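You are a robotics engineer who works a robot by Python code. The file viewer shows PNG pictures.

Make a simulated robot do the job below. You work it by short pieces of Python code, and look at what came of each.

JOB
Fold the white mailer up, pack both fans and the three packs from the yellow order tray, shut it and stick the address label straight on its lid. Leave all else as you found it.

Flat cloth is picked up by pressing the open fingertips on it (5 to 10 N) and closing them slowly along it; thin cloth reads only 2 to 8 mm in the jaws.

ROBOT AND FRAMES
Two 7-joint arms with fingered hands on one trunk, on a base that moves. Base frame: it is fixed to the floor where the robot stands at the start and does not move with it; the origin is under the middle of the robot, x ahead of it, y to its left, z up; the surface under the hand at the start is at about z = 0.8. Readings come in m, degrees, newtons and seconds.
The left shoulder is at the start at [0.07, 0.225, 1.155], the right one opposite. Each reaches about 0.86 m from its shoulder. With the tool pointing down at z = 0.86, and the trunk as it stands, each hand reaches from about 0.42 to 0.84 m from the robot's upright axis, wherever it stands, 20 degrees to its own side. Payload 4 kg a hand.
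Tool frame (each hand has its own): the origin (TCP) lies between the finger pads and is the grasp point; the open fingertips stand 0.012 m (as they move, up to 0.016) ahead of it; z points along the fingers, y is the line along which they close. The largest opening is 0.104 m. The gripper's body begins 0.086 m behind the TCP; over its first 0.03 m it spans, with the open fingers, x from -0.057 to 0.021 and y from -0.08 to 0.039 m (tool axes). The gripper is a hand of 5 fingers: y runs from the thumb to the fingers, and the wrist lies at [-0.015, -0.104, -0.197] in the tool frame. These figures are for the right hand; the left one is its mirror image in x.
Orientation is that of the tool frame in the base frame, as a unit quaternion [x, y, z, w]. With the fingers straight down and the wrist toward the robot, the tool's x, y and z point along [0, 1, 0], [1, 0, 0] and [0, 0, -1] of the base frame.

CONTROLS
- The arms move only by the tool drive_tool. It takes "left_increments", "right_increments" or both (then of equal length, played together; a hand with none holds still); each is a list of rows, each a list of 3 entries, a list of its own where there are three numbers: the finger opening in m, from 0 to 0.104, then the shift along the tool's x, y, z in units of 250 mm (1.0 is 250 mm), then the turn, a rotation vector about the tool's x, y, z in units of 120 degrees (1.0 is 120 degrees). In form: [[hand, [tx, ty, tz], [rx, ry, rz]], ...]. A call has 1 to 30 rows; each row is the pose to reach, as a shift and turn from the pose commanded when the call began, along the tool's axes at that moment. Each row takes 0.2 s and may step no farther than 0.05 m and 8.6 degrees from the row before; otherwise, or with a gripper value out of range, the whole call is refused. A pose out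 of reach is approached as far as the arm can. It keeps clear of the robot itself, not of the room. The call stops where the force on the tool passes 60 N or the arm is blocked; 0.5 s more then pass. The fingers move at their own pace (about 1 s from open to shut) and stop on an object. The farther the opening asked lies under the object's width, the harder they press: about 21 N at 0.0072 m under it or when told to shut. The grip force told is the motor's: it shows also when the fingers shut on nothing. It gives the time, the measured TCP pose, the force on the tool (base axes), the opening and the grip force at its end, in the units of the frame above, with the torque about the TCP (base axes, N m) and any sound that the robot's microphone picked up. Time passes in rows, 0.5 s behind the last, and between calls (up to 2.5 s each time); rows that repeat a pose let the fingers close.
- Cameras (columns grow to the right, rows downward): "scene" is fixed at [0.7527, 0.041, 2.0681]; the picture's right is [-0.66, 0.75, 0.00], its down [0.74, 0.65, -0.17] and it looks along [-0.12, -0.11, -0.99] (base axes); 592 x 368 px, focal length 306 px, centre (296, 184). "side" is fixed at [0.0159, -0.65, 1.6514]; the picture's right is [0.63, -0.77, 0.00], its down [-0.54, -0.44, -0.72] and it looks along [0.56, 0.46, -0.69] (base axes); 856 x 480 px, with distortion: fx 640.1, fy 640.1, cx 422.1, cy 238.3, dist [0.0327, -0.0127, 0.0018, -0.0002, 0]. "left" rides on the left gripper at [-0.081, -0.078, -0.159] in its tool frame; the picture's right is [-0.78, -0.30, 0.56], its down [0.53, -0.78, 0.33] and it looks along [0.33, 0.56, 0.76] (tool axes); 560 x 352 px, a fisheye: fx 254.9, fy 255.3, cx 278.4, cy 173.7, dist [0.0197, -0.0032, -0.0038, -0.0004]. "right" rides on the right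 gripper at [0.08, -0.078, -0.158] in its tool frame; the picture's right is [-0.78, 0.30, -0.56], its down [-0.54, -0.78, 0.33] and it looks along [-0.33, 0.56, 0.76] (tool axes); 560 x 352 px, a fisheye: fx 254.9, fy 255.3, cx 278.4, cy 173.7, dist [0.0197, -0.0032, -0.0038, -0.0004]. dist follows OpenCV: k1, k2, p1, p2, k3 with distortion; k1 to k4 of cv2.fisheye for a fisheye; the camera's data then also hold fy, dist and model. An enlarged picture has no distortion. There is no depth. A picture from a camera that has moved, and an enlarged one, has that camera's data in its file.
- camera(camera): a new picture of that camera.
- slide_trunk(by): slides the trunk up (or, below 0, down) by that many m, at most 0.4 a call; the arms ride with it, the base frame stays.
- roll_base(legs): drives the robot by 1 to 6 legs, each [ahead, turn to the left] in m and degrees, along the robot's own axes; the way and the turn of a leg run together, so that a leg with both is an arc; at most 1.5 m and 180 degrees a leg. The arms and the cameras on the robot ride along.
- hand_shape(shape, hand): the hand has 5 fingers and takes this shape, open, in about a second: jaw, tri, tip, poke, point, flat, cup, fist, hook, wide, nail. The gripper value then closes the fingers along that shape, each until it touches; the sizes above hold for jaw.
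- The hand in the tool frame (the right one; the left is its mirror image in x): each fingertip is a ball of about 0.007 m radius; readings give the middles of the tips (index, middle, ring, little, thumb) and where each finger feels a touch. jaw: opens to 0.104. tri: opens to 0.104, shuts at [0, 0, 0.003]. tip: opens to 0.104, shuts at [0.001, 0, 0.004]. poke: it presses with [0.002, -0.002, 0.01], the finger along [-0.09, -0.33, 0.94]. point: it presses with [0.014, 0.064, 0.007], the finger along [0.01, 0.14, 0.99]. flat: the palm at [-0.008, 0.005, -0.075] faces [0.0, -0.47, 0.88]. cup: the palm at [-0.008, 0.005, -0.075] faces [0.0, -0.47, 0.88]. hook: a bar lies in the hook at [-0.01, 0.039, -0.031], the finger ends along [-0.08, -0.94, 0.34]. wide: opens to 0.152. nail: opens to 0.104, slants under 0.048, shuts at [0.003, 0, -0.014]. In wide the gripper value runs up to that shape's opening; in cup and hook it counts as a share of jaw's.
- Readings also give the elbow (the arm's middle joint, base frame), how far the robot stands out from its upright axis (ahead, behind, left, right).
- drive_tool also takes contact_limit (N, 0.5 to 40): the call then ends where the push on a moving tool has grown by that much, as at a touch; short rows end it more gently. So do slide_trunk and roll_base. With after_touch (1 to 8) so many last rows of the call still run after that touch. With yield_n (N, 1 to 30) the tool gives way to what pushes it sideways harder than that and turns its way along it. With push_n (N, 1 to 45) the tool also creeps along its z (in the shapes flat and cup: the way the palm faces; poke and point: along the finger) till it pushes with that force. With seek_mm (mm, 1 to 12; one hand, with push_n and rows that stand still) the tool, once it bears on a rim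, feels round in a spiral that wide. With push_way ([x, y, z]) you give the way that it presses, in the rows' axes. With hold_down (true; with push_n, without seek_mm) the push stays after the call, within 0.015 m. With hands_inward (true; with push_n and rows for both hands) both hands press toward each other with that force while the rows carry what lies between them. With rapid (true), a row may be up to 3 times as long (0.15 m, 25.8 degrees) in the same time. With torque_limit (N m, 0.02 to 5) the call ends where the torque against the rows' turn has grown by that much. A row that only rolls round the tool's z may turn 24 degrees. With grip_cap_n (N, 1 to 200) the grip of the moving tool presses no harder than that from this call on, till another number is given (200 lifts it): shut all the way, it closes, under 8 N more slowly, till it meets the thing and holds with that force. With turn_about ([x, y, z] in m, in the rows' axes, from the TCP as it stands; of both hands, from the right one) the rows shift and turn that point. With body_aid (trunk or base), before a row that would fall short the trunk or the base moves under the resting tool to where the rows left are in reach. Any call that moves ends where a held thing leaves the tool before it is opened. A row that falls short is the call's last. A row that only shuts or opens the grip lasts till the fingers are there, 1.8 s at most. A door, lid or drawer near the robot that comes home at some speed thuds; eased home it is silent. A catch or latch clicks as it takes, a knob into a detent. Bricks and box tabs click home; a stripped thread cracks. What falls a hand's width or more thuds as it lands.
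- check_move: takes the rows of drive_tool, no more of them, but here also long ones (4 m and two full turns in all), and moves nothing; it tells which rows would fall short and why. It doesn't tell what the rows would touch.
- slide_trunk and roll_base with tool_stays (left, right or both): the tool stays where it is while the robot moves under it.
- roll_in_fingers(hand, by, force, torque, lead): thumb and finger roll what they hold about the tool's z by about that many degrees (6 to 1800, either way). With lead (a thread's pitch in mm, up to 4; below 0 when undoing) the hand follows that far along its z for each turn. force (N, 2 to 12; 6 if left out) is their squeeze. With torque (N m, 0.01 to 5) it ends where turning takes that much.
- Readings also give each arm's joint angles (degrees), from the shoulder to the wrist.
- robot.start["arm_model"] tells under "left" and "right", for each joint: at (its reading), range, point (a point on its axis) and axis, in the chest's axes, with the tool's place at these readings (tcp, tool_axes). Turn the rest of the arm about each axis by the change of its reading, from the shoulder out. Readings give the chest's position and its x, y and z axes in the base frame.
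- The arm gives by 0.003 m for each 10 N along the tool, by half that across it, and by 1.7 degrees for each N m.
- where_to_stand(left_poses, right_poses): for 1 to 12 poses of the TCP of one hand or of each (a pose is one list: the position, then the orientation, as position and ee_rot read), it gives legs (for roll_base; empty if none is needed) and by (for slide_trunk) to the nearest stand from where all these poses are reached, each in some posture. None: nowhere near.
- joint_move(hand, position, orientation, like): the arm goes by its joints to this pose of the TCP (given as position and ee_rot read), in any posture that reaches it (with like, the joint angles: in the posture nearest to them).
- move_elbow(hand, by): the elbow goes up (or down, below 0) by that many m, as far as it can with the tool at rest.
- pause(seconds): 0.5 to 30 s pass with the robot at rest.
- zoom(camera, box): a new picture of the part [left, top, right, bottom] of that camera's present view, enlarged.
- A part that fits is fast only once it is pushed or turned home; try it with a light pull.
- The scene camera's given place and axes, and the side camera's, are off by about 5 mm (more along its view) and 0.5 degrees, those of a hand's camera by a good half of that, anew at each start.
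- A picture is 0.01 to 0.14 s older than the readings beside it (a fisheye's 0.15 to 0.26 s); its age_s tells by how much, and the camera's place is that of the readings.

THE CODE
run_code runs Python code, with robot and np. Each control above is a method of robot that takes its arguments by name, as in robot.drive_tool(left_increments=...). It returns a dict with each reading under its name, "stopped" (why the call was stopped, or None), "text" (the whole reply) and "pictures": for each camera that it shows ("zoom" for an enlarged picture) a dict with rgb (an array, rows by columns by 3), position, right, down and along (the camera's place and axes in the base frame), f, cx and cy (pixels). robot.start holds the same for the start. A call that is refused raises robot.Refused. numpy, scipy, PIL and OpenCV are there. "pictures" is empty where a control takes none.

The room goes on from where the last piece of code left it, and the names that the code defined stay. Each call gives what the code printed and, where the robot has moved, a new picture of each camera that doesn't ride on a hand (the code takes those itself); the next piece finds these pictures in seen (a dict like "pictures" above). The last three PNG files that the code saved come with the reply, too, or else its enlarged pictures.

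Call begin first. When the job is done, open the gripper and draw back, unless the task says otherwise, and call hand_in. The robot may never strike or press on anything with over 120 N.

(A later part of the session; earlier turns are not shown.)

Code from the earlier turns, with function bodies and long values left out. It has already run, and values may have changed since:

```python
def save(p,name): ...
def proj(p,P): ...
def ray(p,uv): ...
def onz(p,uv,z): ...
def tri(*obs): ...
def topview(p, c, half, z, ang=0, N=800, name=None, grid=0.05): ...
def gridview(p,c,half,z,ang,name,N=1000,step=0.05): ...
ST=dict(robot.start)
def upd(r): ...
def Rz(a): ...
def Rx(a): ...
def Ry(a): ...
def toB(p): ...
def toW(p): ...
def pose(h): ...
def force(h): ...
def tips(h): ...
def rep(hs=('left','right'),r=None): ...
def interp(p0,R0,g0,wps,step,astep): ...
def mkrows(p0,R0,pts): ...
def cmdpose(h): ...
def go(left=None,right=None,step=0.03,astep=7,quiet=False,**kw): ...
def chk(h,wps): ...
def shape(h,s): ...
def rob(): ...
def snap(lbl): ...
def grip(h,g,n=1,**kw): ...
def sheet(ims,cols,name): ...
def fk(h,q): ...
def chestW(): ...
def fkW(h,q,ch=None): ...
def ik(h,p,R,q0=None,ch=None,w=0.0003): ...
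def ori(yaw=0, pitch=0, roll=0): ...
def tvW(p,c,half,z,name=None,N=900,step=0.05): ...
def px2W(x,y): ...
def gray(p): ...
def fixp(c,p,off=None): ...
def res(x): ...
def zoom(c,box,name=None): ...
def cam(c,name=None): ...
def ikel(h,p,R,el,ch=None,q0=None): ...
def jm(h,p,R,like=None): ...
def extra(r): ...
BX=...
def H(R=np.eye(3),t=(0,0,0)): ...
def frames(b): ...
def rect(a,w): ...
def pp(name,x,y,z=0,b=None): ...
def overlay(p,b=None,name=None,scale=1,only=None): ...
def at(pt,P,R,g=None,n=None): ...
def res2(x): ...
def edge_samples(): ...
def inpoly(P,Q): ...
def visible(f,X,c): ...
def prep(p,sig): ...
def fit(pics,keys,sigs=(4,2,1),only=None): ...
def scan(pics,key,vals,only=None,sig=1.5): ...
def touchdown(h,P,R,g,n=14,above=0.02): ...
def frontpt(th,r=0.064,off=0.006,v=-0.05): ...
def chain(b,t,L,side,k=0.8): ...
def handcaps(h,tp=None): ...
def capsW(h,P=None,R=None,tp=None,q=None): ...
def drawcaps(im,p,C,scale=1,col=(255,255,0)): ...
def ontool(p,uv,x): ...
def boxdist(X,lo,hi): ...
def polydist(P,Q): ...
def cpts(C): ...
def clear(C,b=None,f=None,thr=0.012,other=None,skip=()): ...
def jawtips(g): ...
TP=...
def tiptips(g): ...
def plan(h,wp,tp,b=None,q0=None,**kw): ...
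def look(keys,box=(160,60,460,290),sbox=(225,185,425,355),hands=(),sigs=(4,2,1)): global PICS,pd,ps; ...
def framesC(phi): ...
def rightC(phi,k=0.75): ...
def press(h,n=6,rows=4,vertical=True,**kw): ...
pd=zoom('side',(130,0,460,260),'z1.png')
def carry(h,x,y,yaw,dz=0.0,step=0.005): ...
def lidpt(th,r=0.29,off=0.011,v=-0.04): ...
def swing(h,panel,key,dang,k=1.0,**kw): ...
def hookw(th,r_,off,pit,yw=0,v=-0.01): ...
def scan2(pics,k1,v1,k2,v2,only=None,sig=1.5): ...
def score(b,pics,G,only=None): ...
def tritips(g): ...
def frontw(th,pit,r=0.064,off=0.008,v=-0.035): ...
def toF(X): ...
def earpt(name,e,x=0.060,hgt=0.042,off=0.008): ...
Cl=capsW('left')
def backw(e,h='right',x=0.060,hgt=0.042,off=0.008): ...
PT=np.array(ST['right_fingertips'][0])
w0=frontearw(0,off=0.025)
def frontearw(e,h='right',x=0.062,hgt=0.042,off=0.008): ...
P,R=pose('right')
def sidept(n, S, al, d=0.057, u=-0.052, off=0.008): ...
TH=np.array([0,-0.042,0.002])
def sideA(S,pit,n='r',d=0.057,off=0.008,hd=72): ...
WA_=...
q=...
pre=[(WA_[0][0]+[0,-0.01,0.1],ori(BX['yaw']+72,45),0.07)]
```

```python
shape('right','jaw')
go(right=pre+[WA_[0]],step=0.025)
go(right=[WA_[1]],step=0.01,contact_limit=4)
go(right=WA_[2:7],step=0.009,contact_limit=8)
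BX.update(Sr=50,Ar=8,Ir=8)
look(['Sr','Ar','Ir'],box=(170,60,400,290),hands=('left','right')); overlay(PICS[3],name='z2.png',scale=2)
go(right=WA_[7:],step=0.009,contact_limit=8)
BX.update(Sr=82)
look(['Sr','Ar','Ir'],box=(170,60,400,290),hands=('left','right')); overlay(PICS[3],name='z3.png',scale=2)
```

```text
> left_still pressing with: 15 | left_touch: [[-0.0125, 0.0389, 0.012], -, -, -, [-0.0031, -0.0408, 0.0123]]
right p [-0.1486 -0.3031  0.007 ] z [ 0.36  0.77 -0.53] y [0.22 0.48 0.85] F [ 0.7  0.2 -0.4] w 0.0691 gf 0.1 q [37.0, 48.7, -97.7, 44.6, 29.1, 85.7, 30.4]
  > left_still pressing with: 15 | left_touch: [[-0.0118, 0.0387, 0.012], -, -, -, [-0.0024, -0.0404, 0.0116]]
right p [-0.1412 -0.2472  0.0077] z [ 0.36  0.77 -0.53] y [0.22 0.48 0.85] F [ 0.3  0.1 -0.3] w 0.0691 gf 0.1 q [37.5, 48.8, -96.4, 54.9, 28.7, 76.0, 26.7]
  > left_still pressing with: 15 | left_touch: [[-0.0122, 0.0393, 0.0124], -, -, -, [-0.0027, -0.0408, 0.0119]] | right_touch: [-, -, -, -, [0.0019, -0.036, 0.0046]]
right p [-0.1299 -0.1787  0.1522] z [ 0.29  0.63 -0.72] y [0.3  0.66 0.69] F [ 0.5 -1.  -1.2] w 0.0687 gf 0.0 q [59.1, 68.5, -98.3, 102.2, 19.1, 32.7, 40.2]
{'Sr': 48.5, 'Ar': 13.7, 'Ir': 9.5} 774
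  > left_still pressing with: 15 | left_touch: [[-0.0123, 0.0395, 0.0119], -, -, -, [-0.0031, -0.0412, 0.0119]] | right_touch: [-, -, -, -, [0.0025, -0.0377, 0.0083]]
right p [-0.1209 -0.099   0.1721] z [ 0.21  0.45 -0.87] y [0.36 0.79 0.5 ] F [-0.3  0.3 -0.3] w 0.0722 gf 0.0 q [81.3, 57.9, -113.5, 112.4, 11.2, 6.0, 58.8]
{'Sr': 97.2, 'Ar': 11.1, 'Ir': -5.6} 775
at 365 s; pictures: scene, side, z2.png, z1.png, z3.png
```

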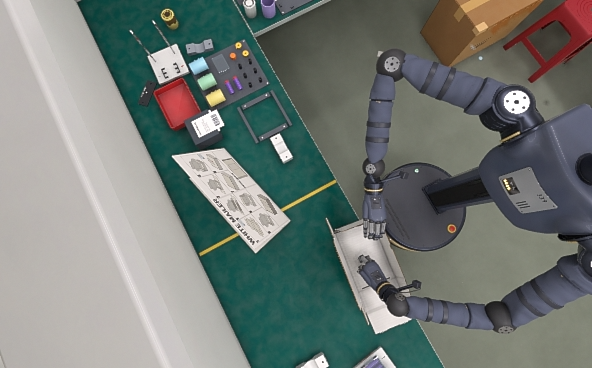

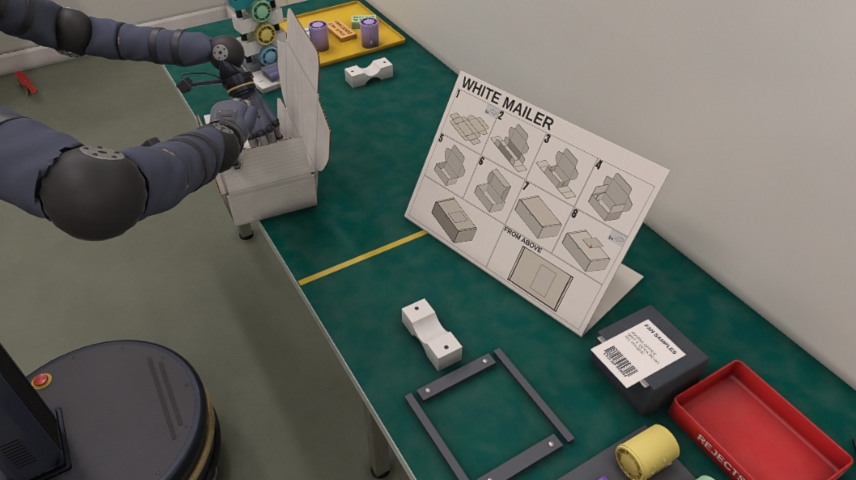

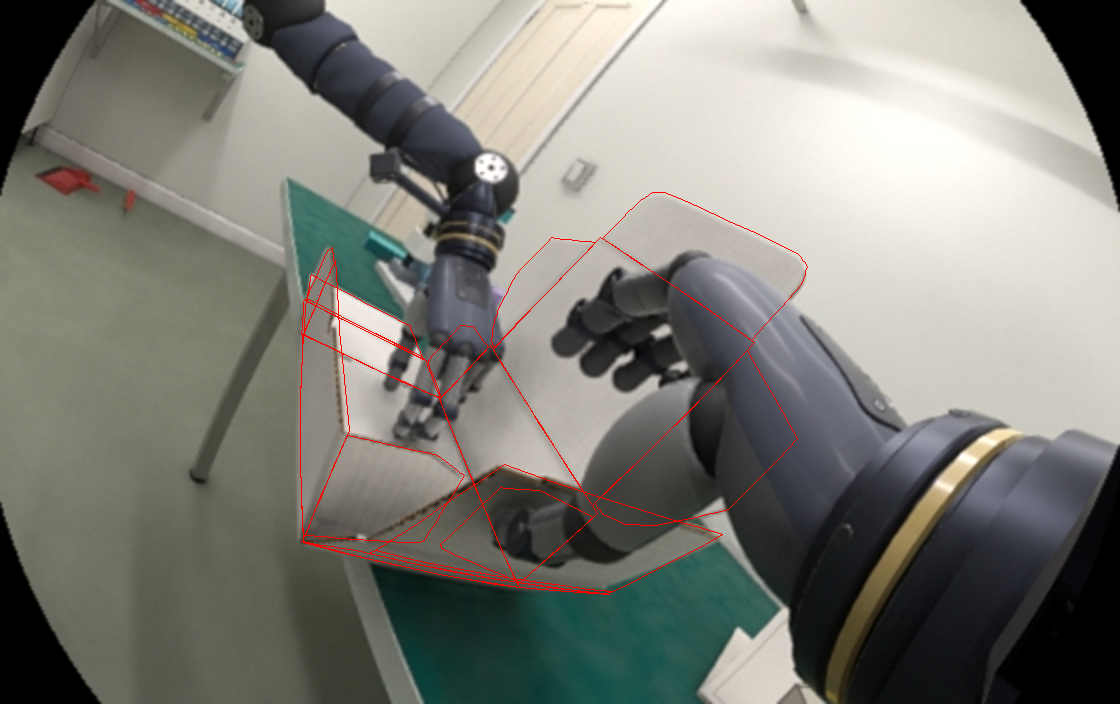

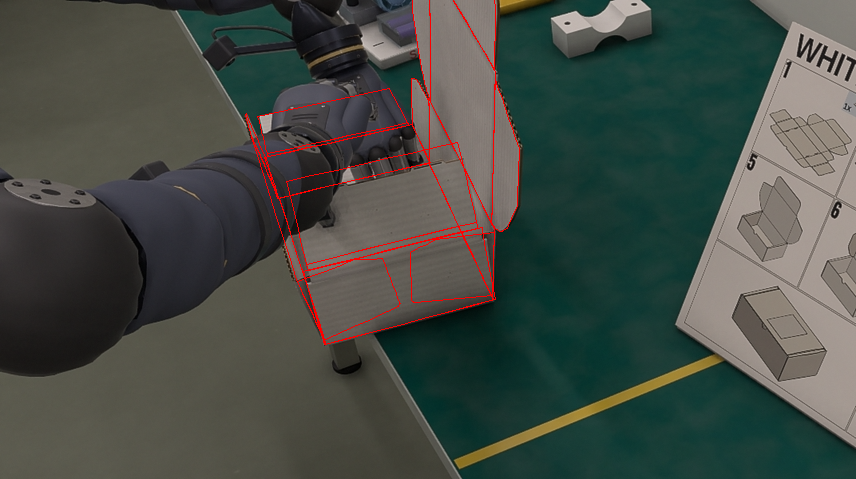

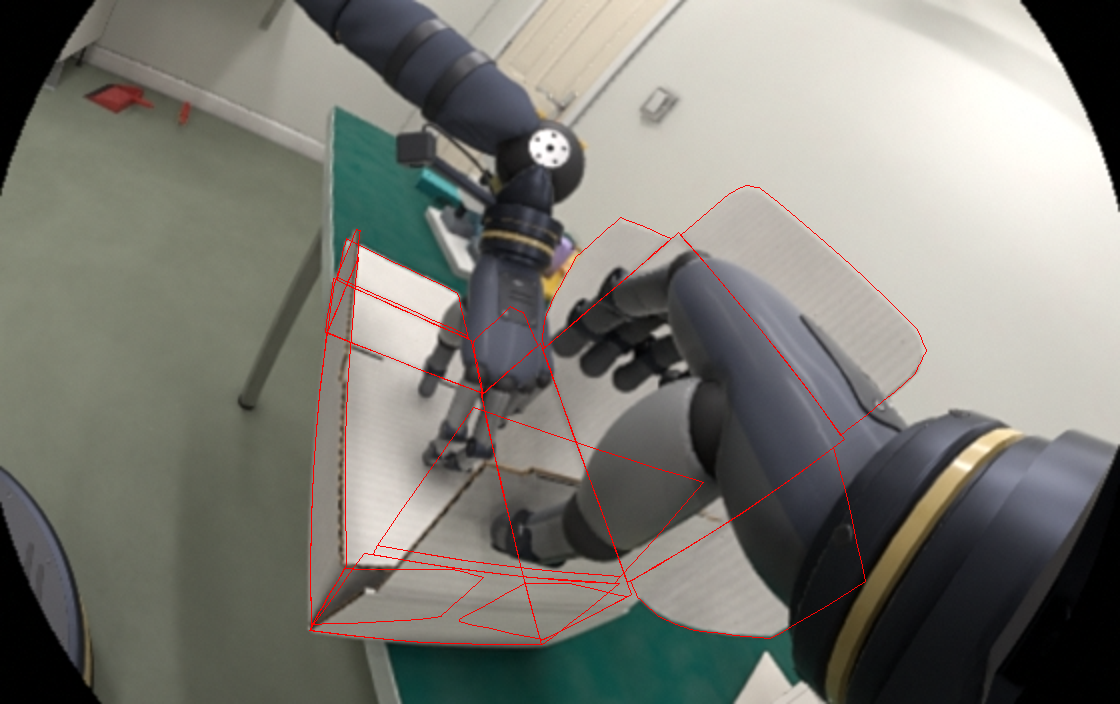

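```python
def scanside(pics,n,Ss,als,sig=1.5):
    G=[prep(p,sig) for p in pics]; only=['S'+n,'I'+n]
    best=max((score({**BX,'S'+n:S,'A'+n:a/2,'I'+n:a/2},pics,G,only),S,a) for S in Ss for a in als)
    BX.update({'S'+n:float(best[1]),'A'+n:best[2]/2,'I'+n:best[2]/2}); print('S,alpha',best[1:],round(best[0]))
scanside([PICS[0],PICS[2],PICS[3]],'r',range(68,94,2),range(10,50,3))
def sideT(S,al,pit,n='r',d=0.057,u=-0.045,off=0.008,hd=72):
    s=1 if n=='r' else -1; return at(TH*[s,1,1],sidept(n,S,al,d=d,u=u,off=off),ori(BX['yaw']+s*hd,pit))
for S,al,p in((86,30,25),(90,40,18),(90,55,10)):
    plan('right',sideT(S,al,p),jawtips(0.07),{**BX,'Sr':S,'Ar':al/2,'Ir':al/2},other=capsW('left'),thr=0.03)
```

```text
S,alpha (86, 13) 129
right [-0.109 -0.08   0.166] q [  88.   51. -120.  111.   14.    2.   62.]  {'th-Ir': 0}
right [-0.106 -0.058  0.156] q [  96.   42. -128.  109.   20.   -3.   64.]  {'th-Ir': 0}
right [-0.104 -0.044  0.141] q [ 102.   31. -136.  107.   26.   -5.   68.]  {'th-Ir': 0}
at 365 s; pictures: none, as the robot has not moved
```

```python
go(right=[sideT(S,al,p) for S,al,p in((86,30,25),(90,40,18),(90,52,12))],step=0.007,contact_limit=8)
r=upd(robot.pause(seconds=1)); print(extra(r))
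BX.update(Sr=90,Ar=25,Ir=25)
look(None,box=(190,90,350,240),hands=('left','right')); save(pd,'z1.png')
pz=zoom('right',[130,180,330,352],'z2.png'); overlay(PICS[2],name='z3.png',scale=2)
```

```text
> left_still pressing with: 15 | left_touch: [[-0.0121, 0.039, 0.0115], -, -, -, [-0.0029, -0.0408, 0.0121]] | right_touch: [-, -, -, -, [0.0006, -0.0396, 0.0084]]
right p [-0.1031 -0.0452  0.1438] z [ 0.08  0.19 -0.98] y [0.42 0.89 0.2 ] F [-0.5 -3.3  1.1] w 0.0688 gf 0.0 q [101.2, 32.9, -134.7, 107.0, 22.5, -4.6, 69.8]
left_mean force: [-0.33, 0.13, 14.4] | left_still pressing with: 15 | left_touch: [[-0.0114, 0.039, 0.0117], -, -, -, [-0.0024, -0.0413, 0.0124]] | right_mean force: [-1.59, -2.36, 0.77] | right_touch: [-, -, -, -, [0.0015, -0.0408, 0.009]]
at 369 s; pictures: scene, side, z1.png, z2.png, z3.png
```

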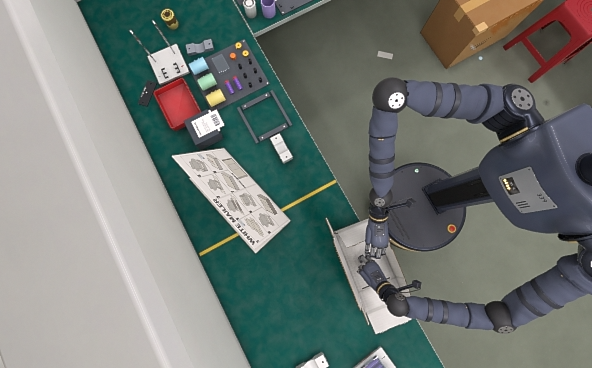

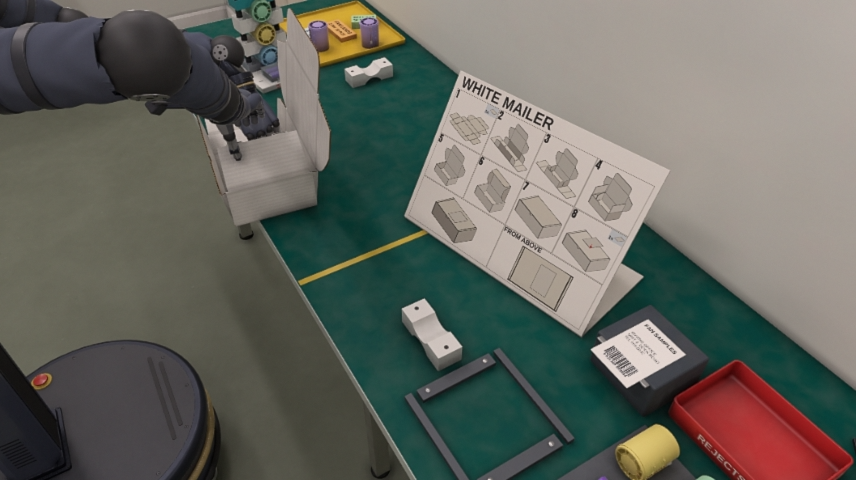

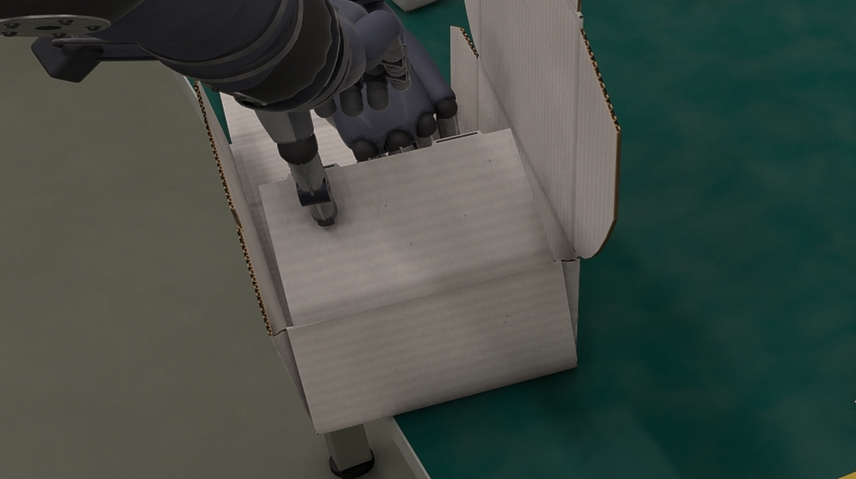

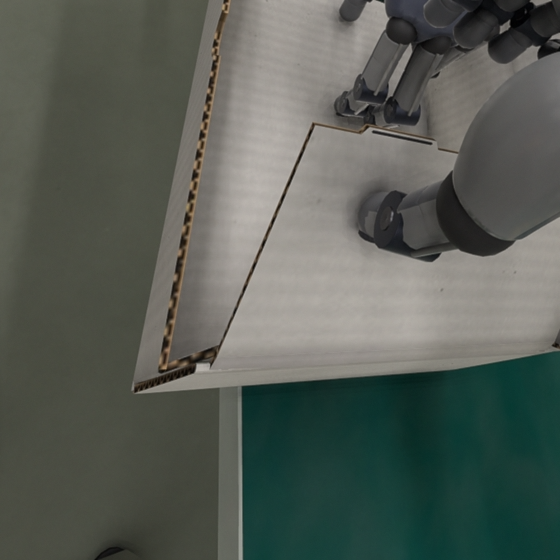

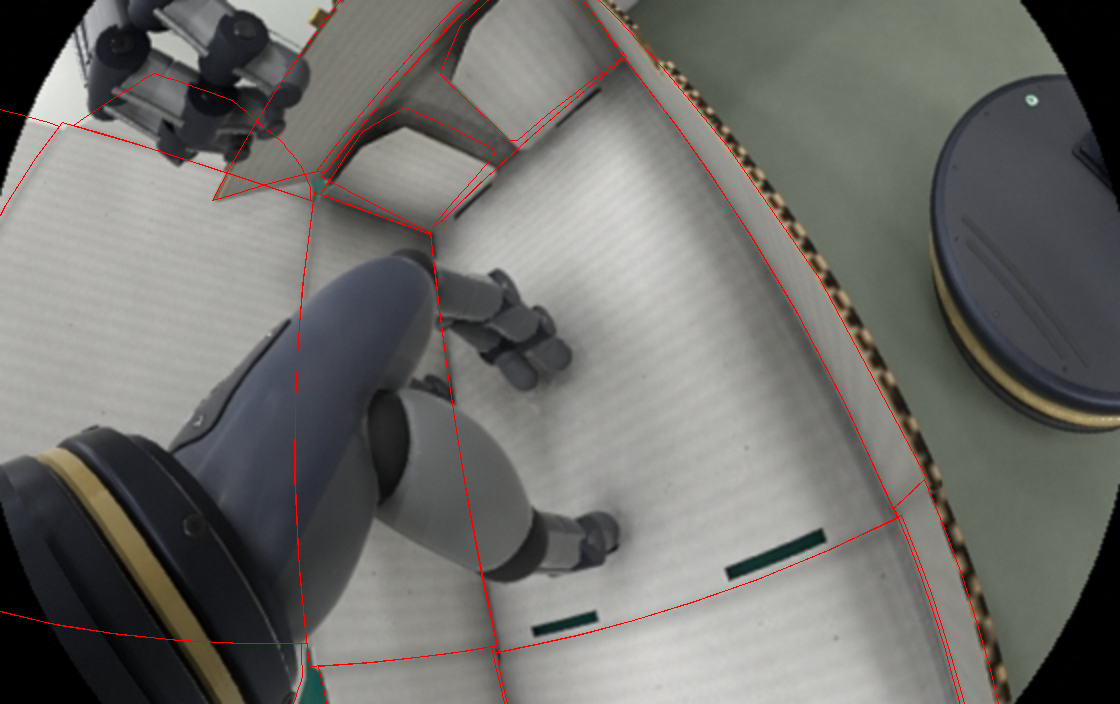

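```python
go(right=[sideT(S,al,p) for S,al,p in((86,30,25),(75,15,35),(60,5,42),(45,0,48))],step=0.012,quiet=True)
P,R=pose('right'); go(right=[(P+[0,-0.07,0.02],R,None)],step=0.02,quiet=True)
look(None,box=(170,60,400,290),hands=('left','right'))
scanside([PICS[0],PICS[2],PICS[3]],'r',range(46,80,2),range(-4,30,3)); overlay(pd,name='z1.png'); overlay(PICS[3],name='z2.png',scale=2)
UC=-0.012
def sideF(S,al,pit,g=0.06,n='r',d=0.055,off=0.008):
    s=1 if n=='r' else -1; return at((0,g/2+0.007,0.004),sidept(n,S,al,d=d,u=UC,off=off),ori(BX['yaw']+s*90,pit),g)
def sideC(al,zt,n='r',d=0.055,off=0.008,tout=0.0,gmin=0.0):
    s=1 if n=='r' else -1
    Fp=sidept(n,90,al,d=d,u=UC,off=off); Tp=pp('S'+n,zt,-UC,-0.003-0.007-tout,{**BX,'S'+n:90})
    D=Fp-Tp; pit=np.degrees(np.arctan2(D[2],np.linalg.norm(D[:2]))); R=ori(BX['yaw']+s*90,pit)
    return ((Fp+Tp)/2-R[:,2]*0.003,R,max(gmin,float(np.linalg.norm(D)-0.014))),pit
q=None; Cl=capsW('left')
for S,al,p in((50,5,50),(62,5,50),(78,20,45),(90,40,42),(90,65,36)):
    q=plan('right',sideF(S,al,p),jawtips(0.06),{**BX,'Sr':max(S,60),'Ar':al/2,'Ir':al/2},q0=q,other=Cl,thr=0.015)
for al,zt in((85,0.058),(100,0.058),(120,0.052),(140,0.042),(160,0.034),(175,0.030),(180,0.030)):
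    w_,pit=sideC(al,zt); print(al,round(pit),round(w_[2],3),end=' '); q=plan('right',w_,jawtips(w_[2]),{**BX,'Sr':90,'Ar':al/2,'Ir':al/2},q0=q,other=Cl,thr=0.012,skip=('eFr','eBr'))
```

```text
S,alpha (60, 11) 125
right [-0.108 -0.251  0.084] q [  55.   51. -100.   56.    9.   78.   47.]  {}
right [-0.105 -0.227  0.101] q [  57.   52. -100.   63.    9.   72.   48.]  {'f1-Ir': -6, 'f0-Ir': -1, 'f2-Ir': 0, 'f3-Ir': 10}
right [-0.099 -0.177  0.122] q [  63.   53. -102.   76.    5.   58.   52.]  {'f0-Ir': 1, 'f1-Ir': 1, 'f2-Ir': 4}
right [-0.094 -0.129  0.118] q [  65.   49. -103.   79.    4.   49.   54.]  {'f0-Ir': 1, 'f1-Ir': 1, 'f2-Ir': 5}
right [-0.092 -0.112  0.105] q [  68.   47. -107.   81.    1.   42.   58.]  {'f0-Ir': 1, 'f1-Ir': 1, 'th-Sr': 2, 'th-Ar': 3, 'f2-Ir': 5, 'th-Ir': 10, 'th-eFr': 15}
85 33 0.067 right [-0.091 -0.106  0.086] q [  68.   45. -108.   80.   -1.   40.   59.]  {'th-Sr': 0, 'f0-Ir': 0, 'f1-Ir': 0, 'f2-Ir': 4}
100 22 0.062 right [-0.091 -0.104  0.078] q [  78.   42. -118.   84.   -6.   31.   68.]  {'th-Sr': -1, 'f0-Ir': 0, 'f1-Ir': 0, 'f2-Ir': 4}
120 12 0.056 right [-0.091 -0.105  0.065] q [  86.   36. -130.   86.   -9.   24.   77.]  {'th-Sr': -1, 'f0-Ir': 0, 'f1-Ir': 0, 'f2-Ir': 3}
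140 7 0.046 right [-0.091 -0.109  0.051] q [  90.   32. -135.   86.  -10.   22.   81.]  {'th-Sr': -1, 'f0-Ir': 0, 'f1-Ir': 0, 'f2-Ir': 3, 'f3-Ir': 11}
160 1 0.031 right [-0.092 -0.116  0.041] q [  92.   28. -141.   85.  -10.   20.   85.]  {'th-Sr': -1, 'f0-Ir': 1, 'f1-Ir': 1, 'f2-Ir': 2, 'f3-Ir': 7}
175 -3 0.018 right [-0.093 -0.122  0.035] q [  94.   25. -144.   85.  -14.   19.   91.]  {'th-Sr': -1, 'f2-Ir': 1, 'f0-Ir': 1, 'f1-Ir': 1, 'f3-Ir': 3}
180 -6 0.013 right [-0.093 -0.124  0.034] q [  95.   24. -144.   85.  -25.   19.  103.]  {'th-Sr': -1, 'f2-Ir': 1, 'f0-Ir': 1, 'f1-Ir': 1, 'f3-Ir': 3, 'th-Ir': 8, 'f2-Sr': 10, 'f0-Sr': 10, 'f1-Sr': 10, 'th-Ar': 11, 'f3-Sr': 12}
at 374 s; pictures: scene, side, z1.png, z2.png
```

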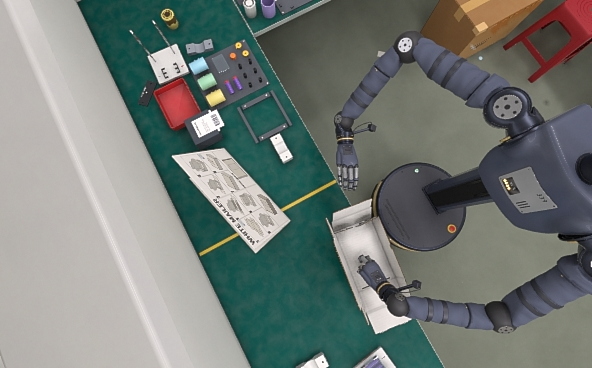

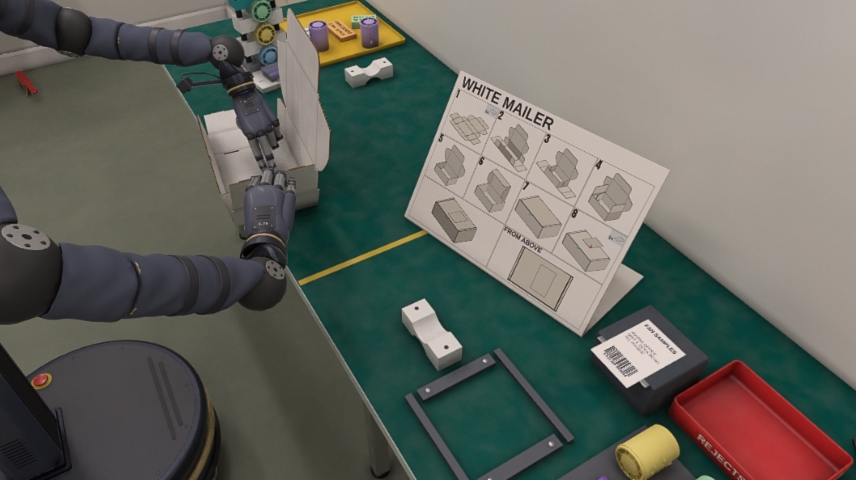

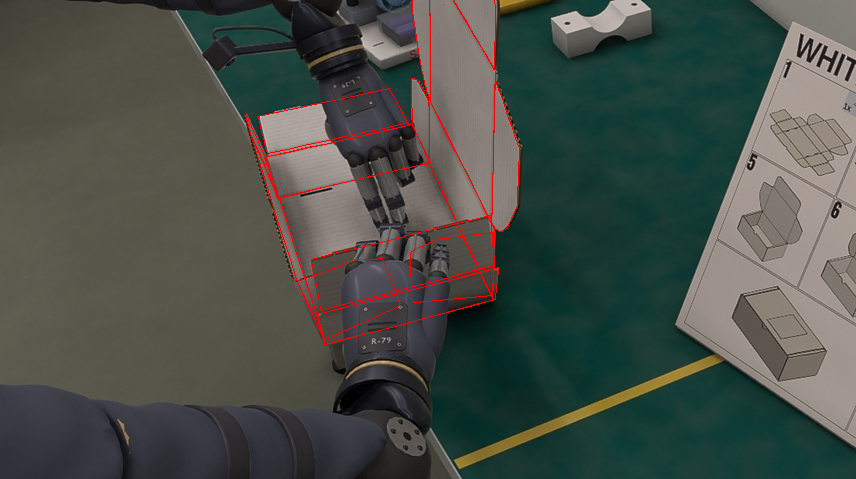

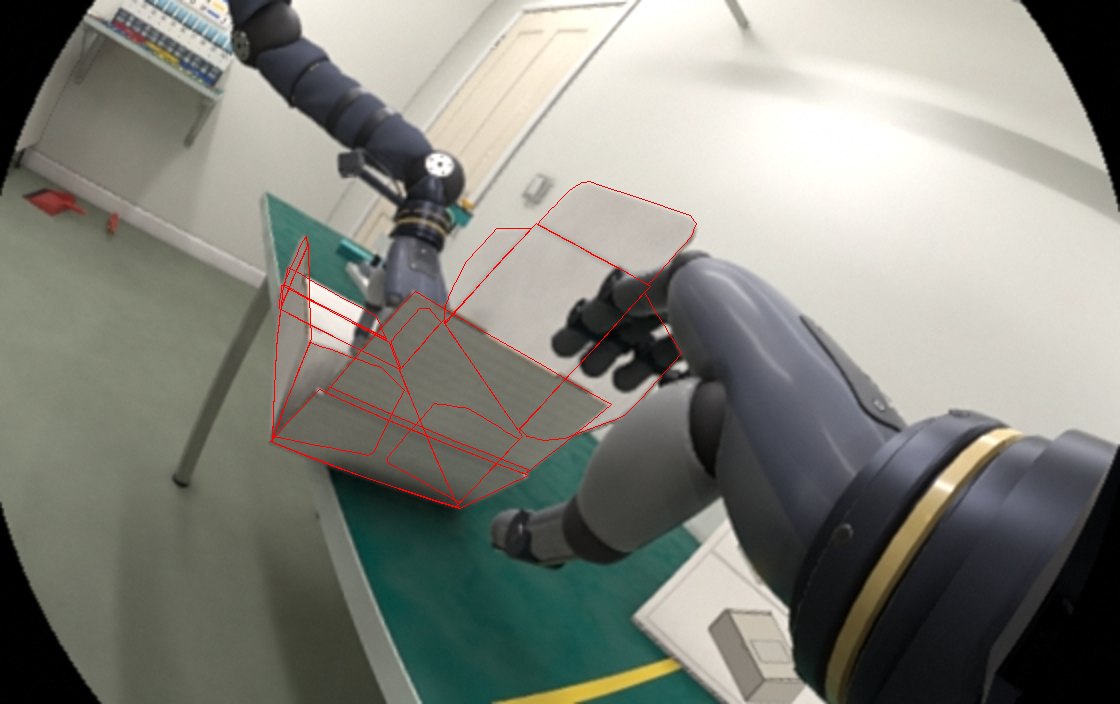

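```python
WB=[sideF(S,al,p) for S,al,p in((50,5,50),(62,8,50),(78,20,45),(90,40,42),(90,65,36))]
WC_=[sideC(al,zt)[0] for al,zt in((85,0.058),(100,0.058),(120,0.052),(140,0.042),(160,0.034),(175,0.030))]
print(chk('right',WB+WC_).split('\n')[0])
go(right=[(WB[0][0]+[0,-0.02,0.01],WB[0][1],0.06),WB[0]],step=0.02)
go(right=WB[1:]+WC_[:2],step=0.007,contact_limit=10)
r=upd(robot.pause(seconds=1)); print(extra(r))
BX.update(Sr=90,Ar=50,Ir=50)
look(None,box=(190,90,350,240),hands=('left','right')); save(pd,'z1.png')
pz=zoom('right',[130,150,350,352],'z2.png'); overlay(PICS[2],name='z3.png',scale=2)
```

```text
every row is in reach
  > left_still pressing with: 15 | left_touch: [[-0.0117, 0.0394, 0.0119], -, -, -, [-0.003, -0.041, 0.012]]
right p [-0.109  -0.2503  0.0822] z [ 0.09  0.76 -0.64] y [0.07 0.64 0.77] F [-0.7 -0.1  0.4] w 0.0599 gf 0.1 q [55.7, 50.5, -100.9, 55.9, 9.3, 78.4, 46.4]
  > left_still pressing with: 15 | left_touch: [[-0.0121, 0.0392, 0.0123], -, -, -, [-0.0029, -0.041, 0.0123]] | right_touch: [-, [-0.0133, 0.039, 0.0117], -, -, -]
right p [-0.0883 -0.1036  0.0812] z [ 0.04  0.38 -0.92] y [0.12 0.92 0.38] F [-0.3 -0.7  3.4] w 0.0633 gf 0.0 q [78.0, 42.1, -118.0, 83.7, -6.1, 31.6, 69.1]
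left_mean force: [-0.03, -0.04, 14.38] | left_still pressing with: 15 | left_touch: [[-0.0128, 0.0387, 0.0121], -, -, -, [-0.0032, -0.0417, 0.0121]] | right_mean force: [0.27, 0.33, 2.82] | right_touch: [-, [-0.0133, 0.0377, 0.0113], -, -, -]
at 384 s; pictures: scene, side, z1.png, z2.png, z3.png
```

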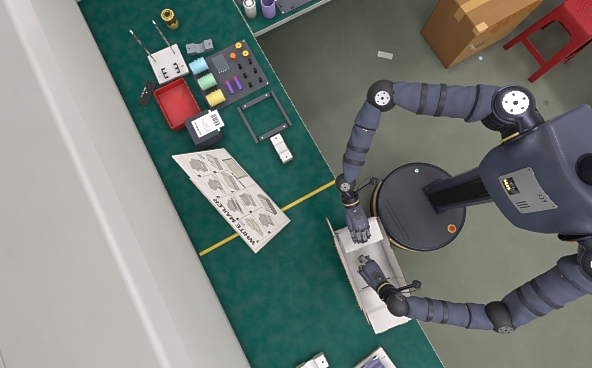

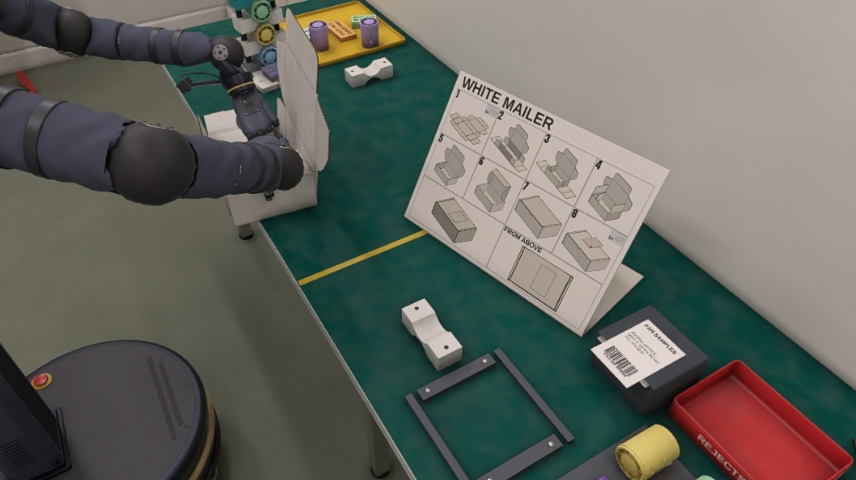

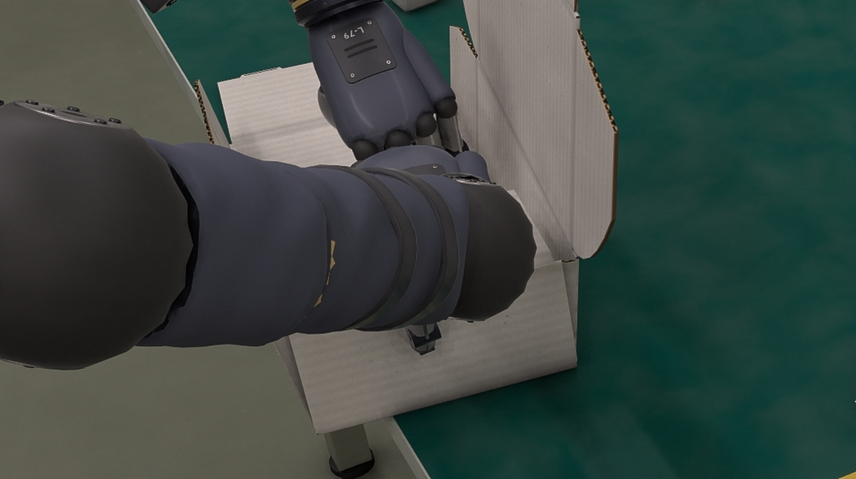

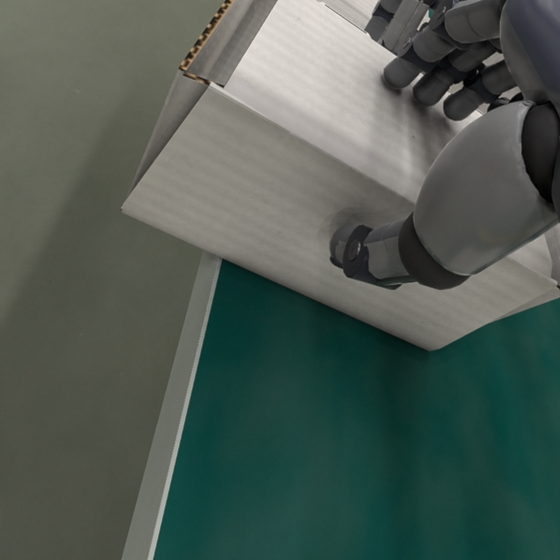

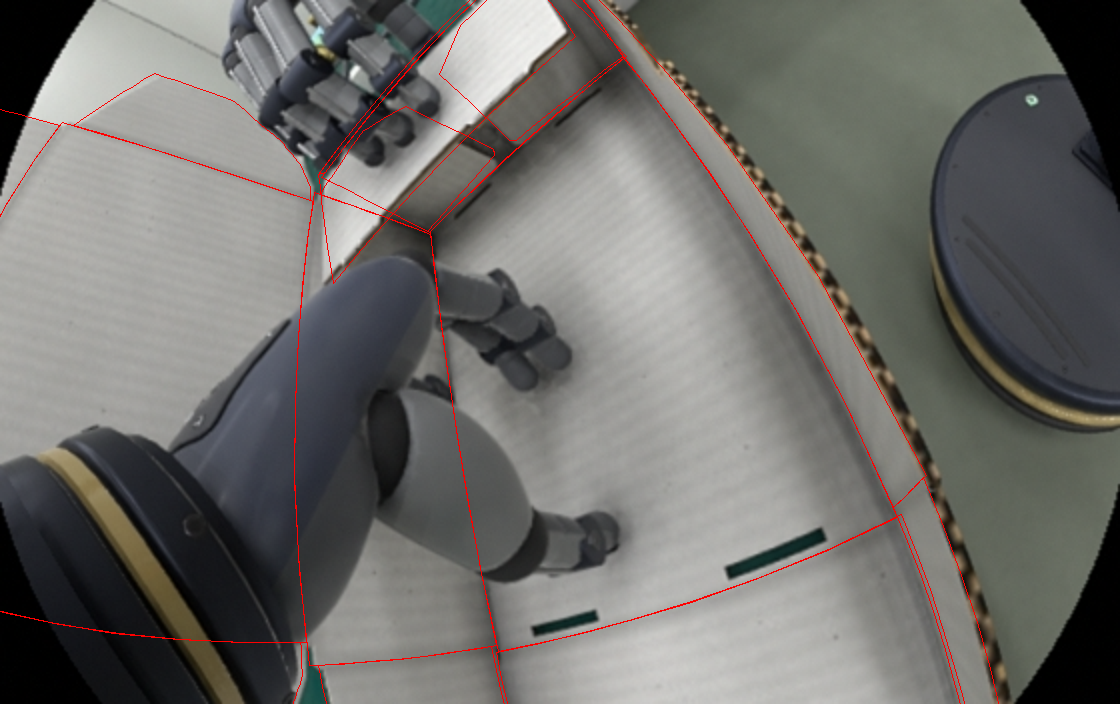

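```python
def fine(als,zts,n='r',**k):
    return [sideC(a,z,n,**k)[0] for a,z in zip(als,zts)]
als=np.arange(106,161,6.); zts=np.interp(als,[100,120,140,160,175],[0.058,0.052,0.042,0.034,0.030])
r=go(right=fine(als,zts),step=0.007,contact_limit=12,grip_cap_n=20)
r=upd(robot.pause(seconds=1)); print(extra(r))
BX.update(Sr=90,Ar=80,Ir=80)
look(None,box=(190,90,350,240),hands=('left','right'))
pz=zoom('right',[130,130,350,352],'z2.png'); pz=zoom('left',[140,0,340,150],'z3.png')
```

```text
> left_still pressing with: 15 | left_touch: [[-0.0124, 0.0393, 0.0116], -, -, -, [-0.0034, -0.0417, 0.0118]] | right_touch: [[0.0057, 0.0179, 0.0042], [-0.0109, 0.0176, 0.0054], -, -, [0.0016, -0.0105, 0.0021]]
right p [-0.0918 -0.1175  0.0405] z [ 0.01  0.02 -1.  ] y [0.12 0.99 0.02] F [-0.5  0.5  3.5] w 0.0313 gf 9.8 q [92.1, 28.4, -140.2, 85.2, -12.3, 20.0, 86.5]
left_mean force: [0.13, 0.29, 13.94] | left_still pressing with: 15 | left_touch: [[-0.0114, 0.039, 0.0119], -, -, -, [-0.0027, -0.0416, 0.0129]] | right_mean force: [0.01, 0.42, 2.03] | right_touch: [[0.0066, 0.018, 0.0063], [-0.0101, 0.0171, 0.0068], -, -, -]
at 388 s; pictures: scene, side, z1.png, z2.png, z3.png
```

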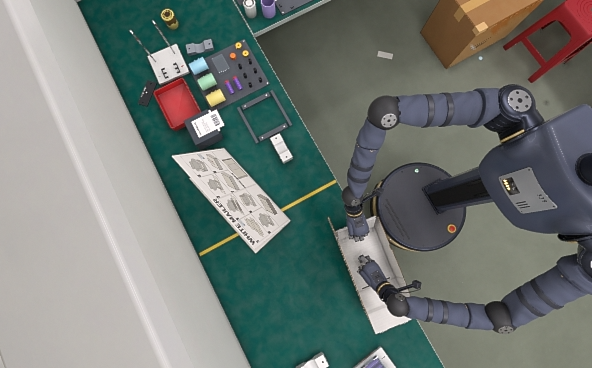

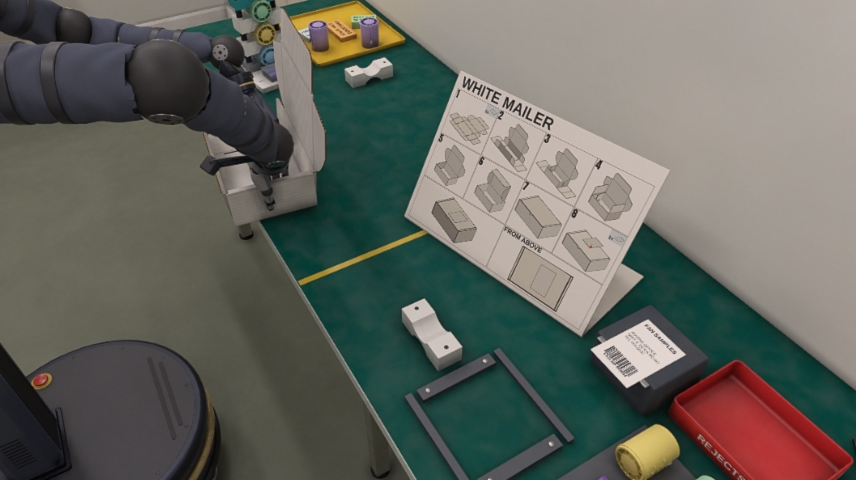

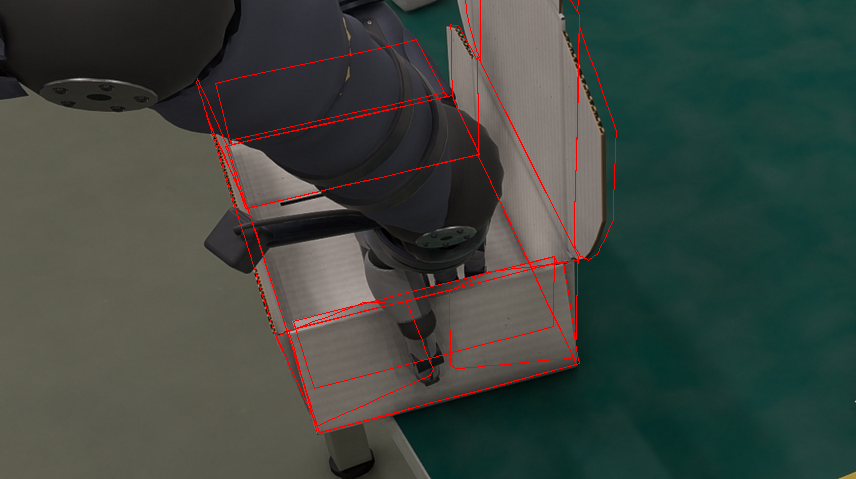

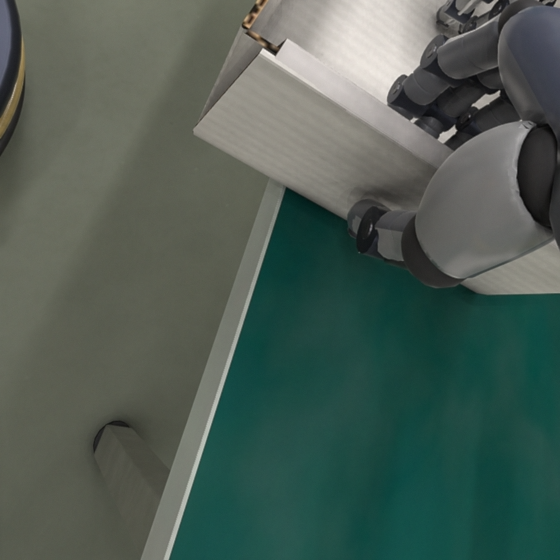

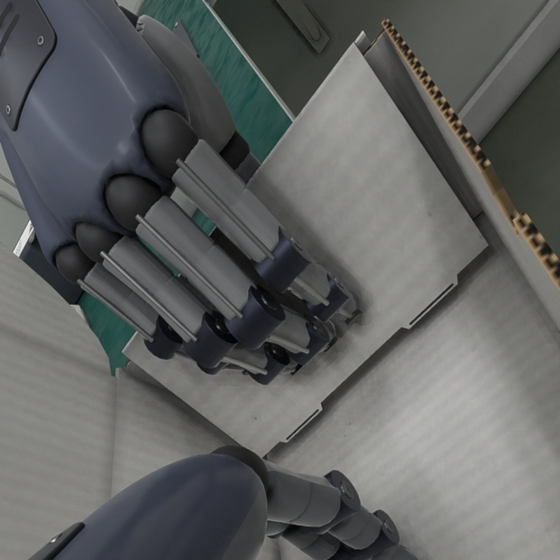

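```python
als=np.array([164,168,172,175,178,180.]); zts=np.interp(als,[160,175],[0.034,0.030])
W_=fine(als,zts)
r=go(right=W_,step=0.004,contact_limit=15)
r=grip('right',0.006,4); print(extra(r)); rep('right')
r=grip('right',0.0,4); print(extra(r)); rep('right')
BX.update(Sr=90,Ar=90,Ir=90)
look(None,box=(190,90,350,240),hands=('left','right'))
pz=zoom('right',[130,130,350,352],'z2.png'); pz=zoom('left',[170,0,340,130],'z3.png')
```

```text
> left_still pressing with: 15 | left_touch: [[-0.0129, 0.0385, 0.0119], -, -, -, [-0.0028, -0.0409, 0.0124]] | right_touch: [[0.0061, 0.0107, 0.0048], [-0.011, 0.0099, 0.0034], [-0.0265, 0.0101, 0.0006], -, [0.0002, -0.0044, 0.0]]
right p [-0.092  -0.1248  0.0358] z [-0.01 -0.1  -0.99] y [ 0.12  0.99 -0.1 ] F [ 0.1 -1.2  3.1] w 0.0183 gf 17.3 q [96.3, 22.3, -146.8, 85.6, -15.9, 18.2, 95.9]
left_mean force: [0.25, 0.38, 14.0] | left_still pressing with: 15 | left_touch: [[-0.0121, 0.0387, 0.0121], -, -, -, [-0.004, -0.0409, 0.0116]] | right_mean force: [-0.28, -1.57, 4.49] | right_touch: [[0.0077, 0.0097, 0.0038], [-0.0108, 0.0093, 0.0032], [-0.027, 0.0084, 0.0001], -, [0.0007, -0.0047, 0.0008]]
right p [-0.0919 -0.125   0.0361] z [-0.01 -0.11 -0.99] y [ 0.12  0.99 -0.11] F [-0.8 -1.2  5. ] w 0.0143 gf 20.1 q [96.6, 22.1, -147.1, 85.7, -15.9, 18.1, 96.1]
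left_mean force: [0.19, 0.82, 14.1] | left_still pressing with: 15 | left_touch: [[-0.0118, 0.0388, 0.0118], -, -, -, [-0.0032, -0.0409, 0.0128]] | right_mean force: [-0.41, -1.92, 4.88] | right_touch: [[0.0063, 0.0072, 0.0042], [-0.011, 0.0077, 0.0031], [-0.0277, 0.0083, 0.0003], -, [0.0003, -0.0028, 0.001]]
right p [-0.0925 -0.1257  0.0351] z [-0.01 -0.11 -0.99] y [ 0.12  0.99 -0.11] F [ 0.4 -2.3  4.5] w 0.0142 gf 20.0 q [96.6, 22.1, -147.2, 85.7, -15.9, 18.1, 96.2]
at 392 s; pictures: scene, side, z1.png, z2.png, z3.png
```

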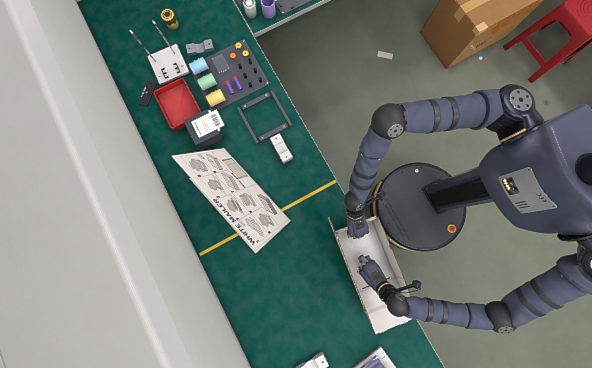

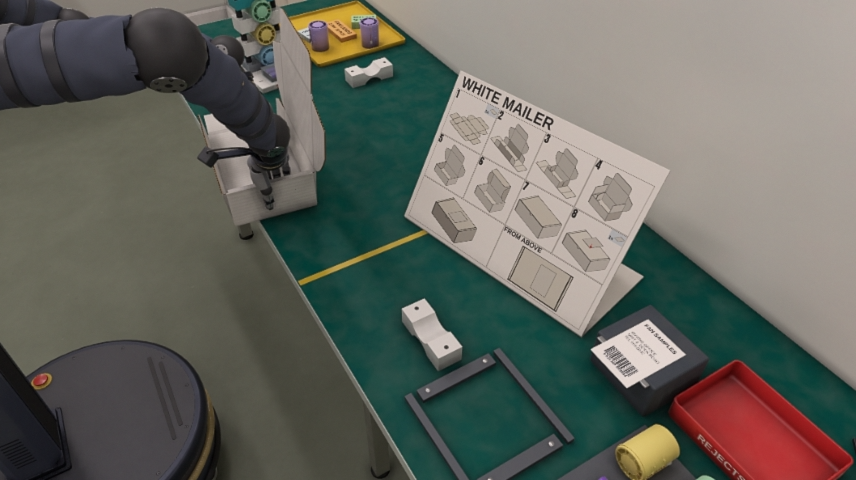

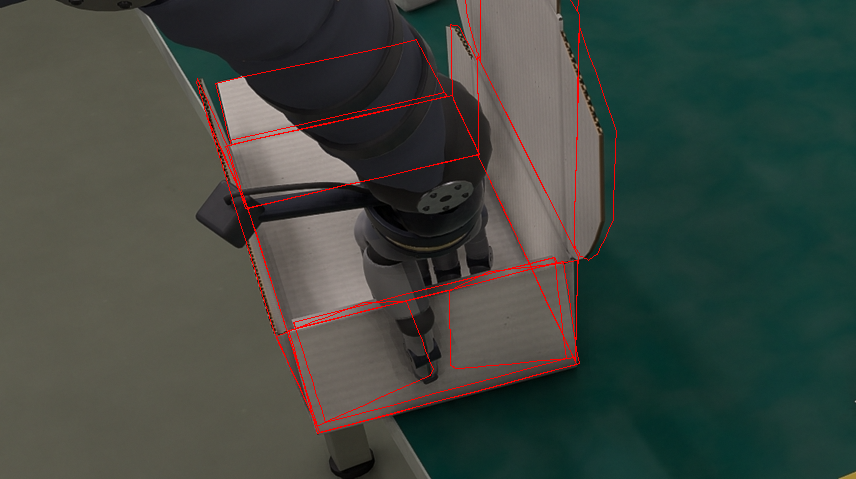

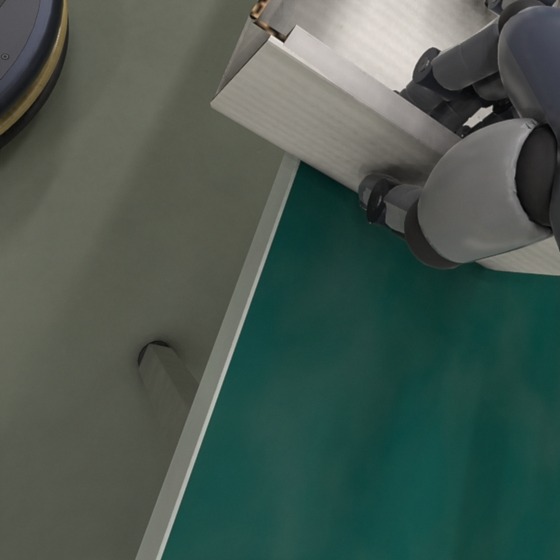

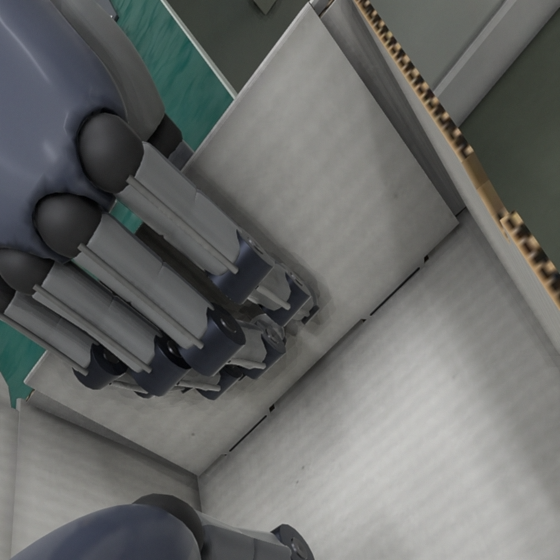

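```python
pz=zoom('left',[265,30,320,80],'z1.png'); pz2=zoom('left',[215,80,260,125],'z2.png'); overlay(pz,name='z3.png')
print(r['text'][-600:])
```

```text
.0426, 0.0133, -0.012], [0.0002, -0.0083, 0.0012]]
right_touch: [[0.0063, 0.0072, 0.0042], [-0.011, 0.0077, 0.0031], [-0.0277, 0.0083, 0.0003], -, [0.0003, -0.0028, 0.001]]
right_joint angles: [96.6, 22.1, -147.2, 85.7, -15.9, 18.1, 96.2]
right_elbow: [0.3711, 0.0277, 1.2865]
right joints allow a turn about the tool's z of: [10.0, -330.0]
trunk travel left (down, up): [-0.765, 0.175]
robot x, y, heading: [0.1353, 0.4793, -21.1]
stands out: [0.602, 0.27, 0.413, 0.417]
chest position: [0.1343, 0.4794, 1.2697]
chest axes: [[0.934, -0.3574, 0.0018], [0.3574, 0.934, 0.0004], [-0.0018, 0.0003, 1.0]]
at 392 s; pictures: z1.png, z2.png, z3.png
```

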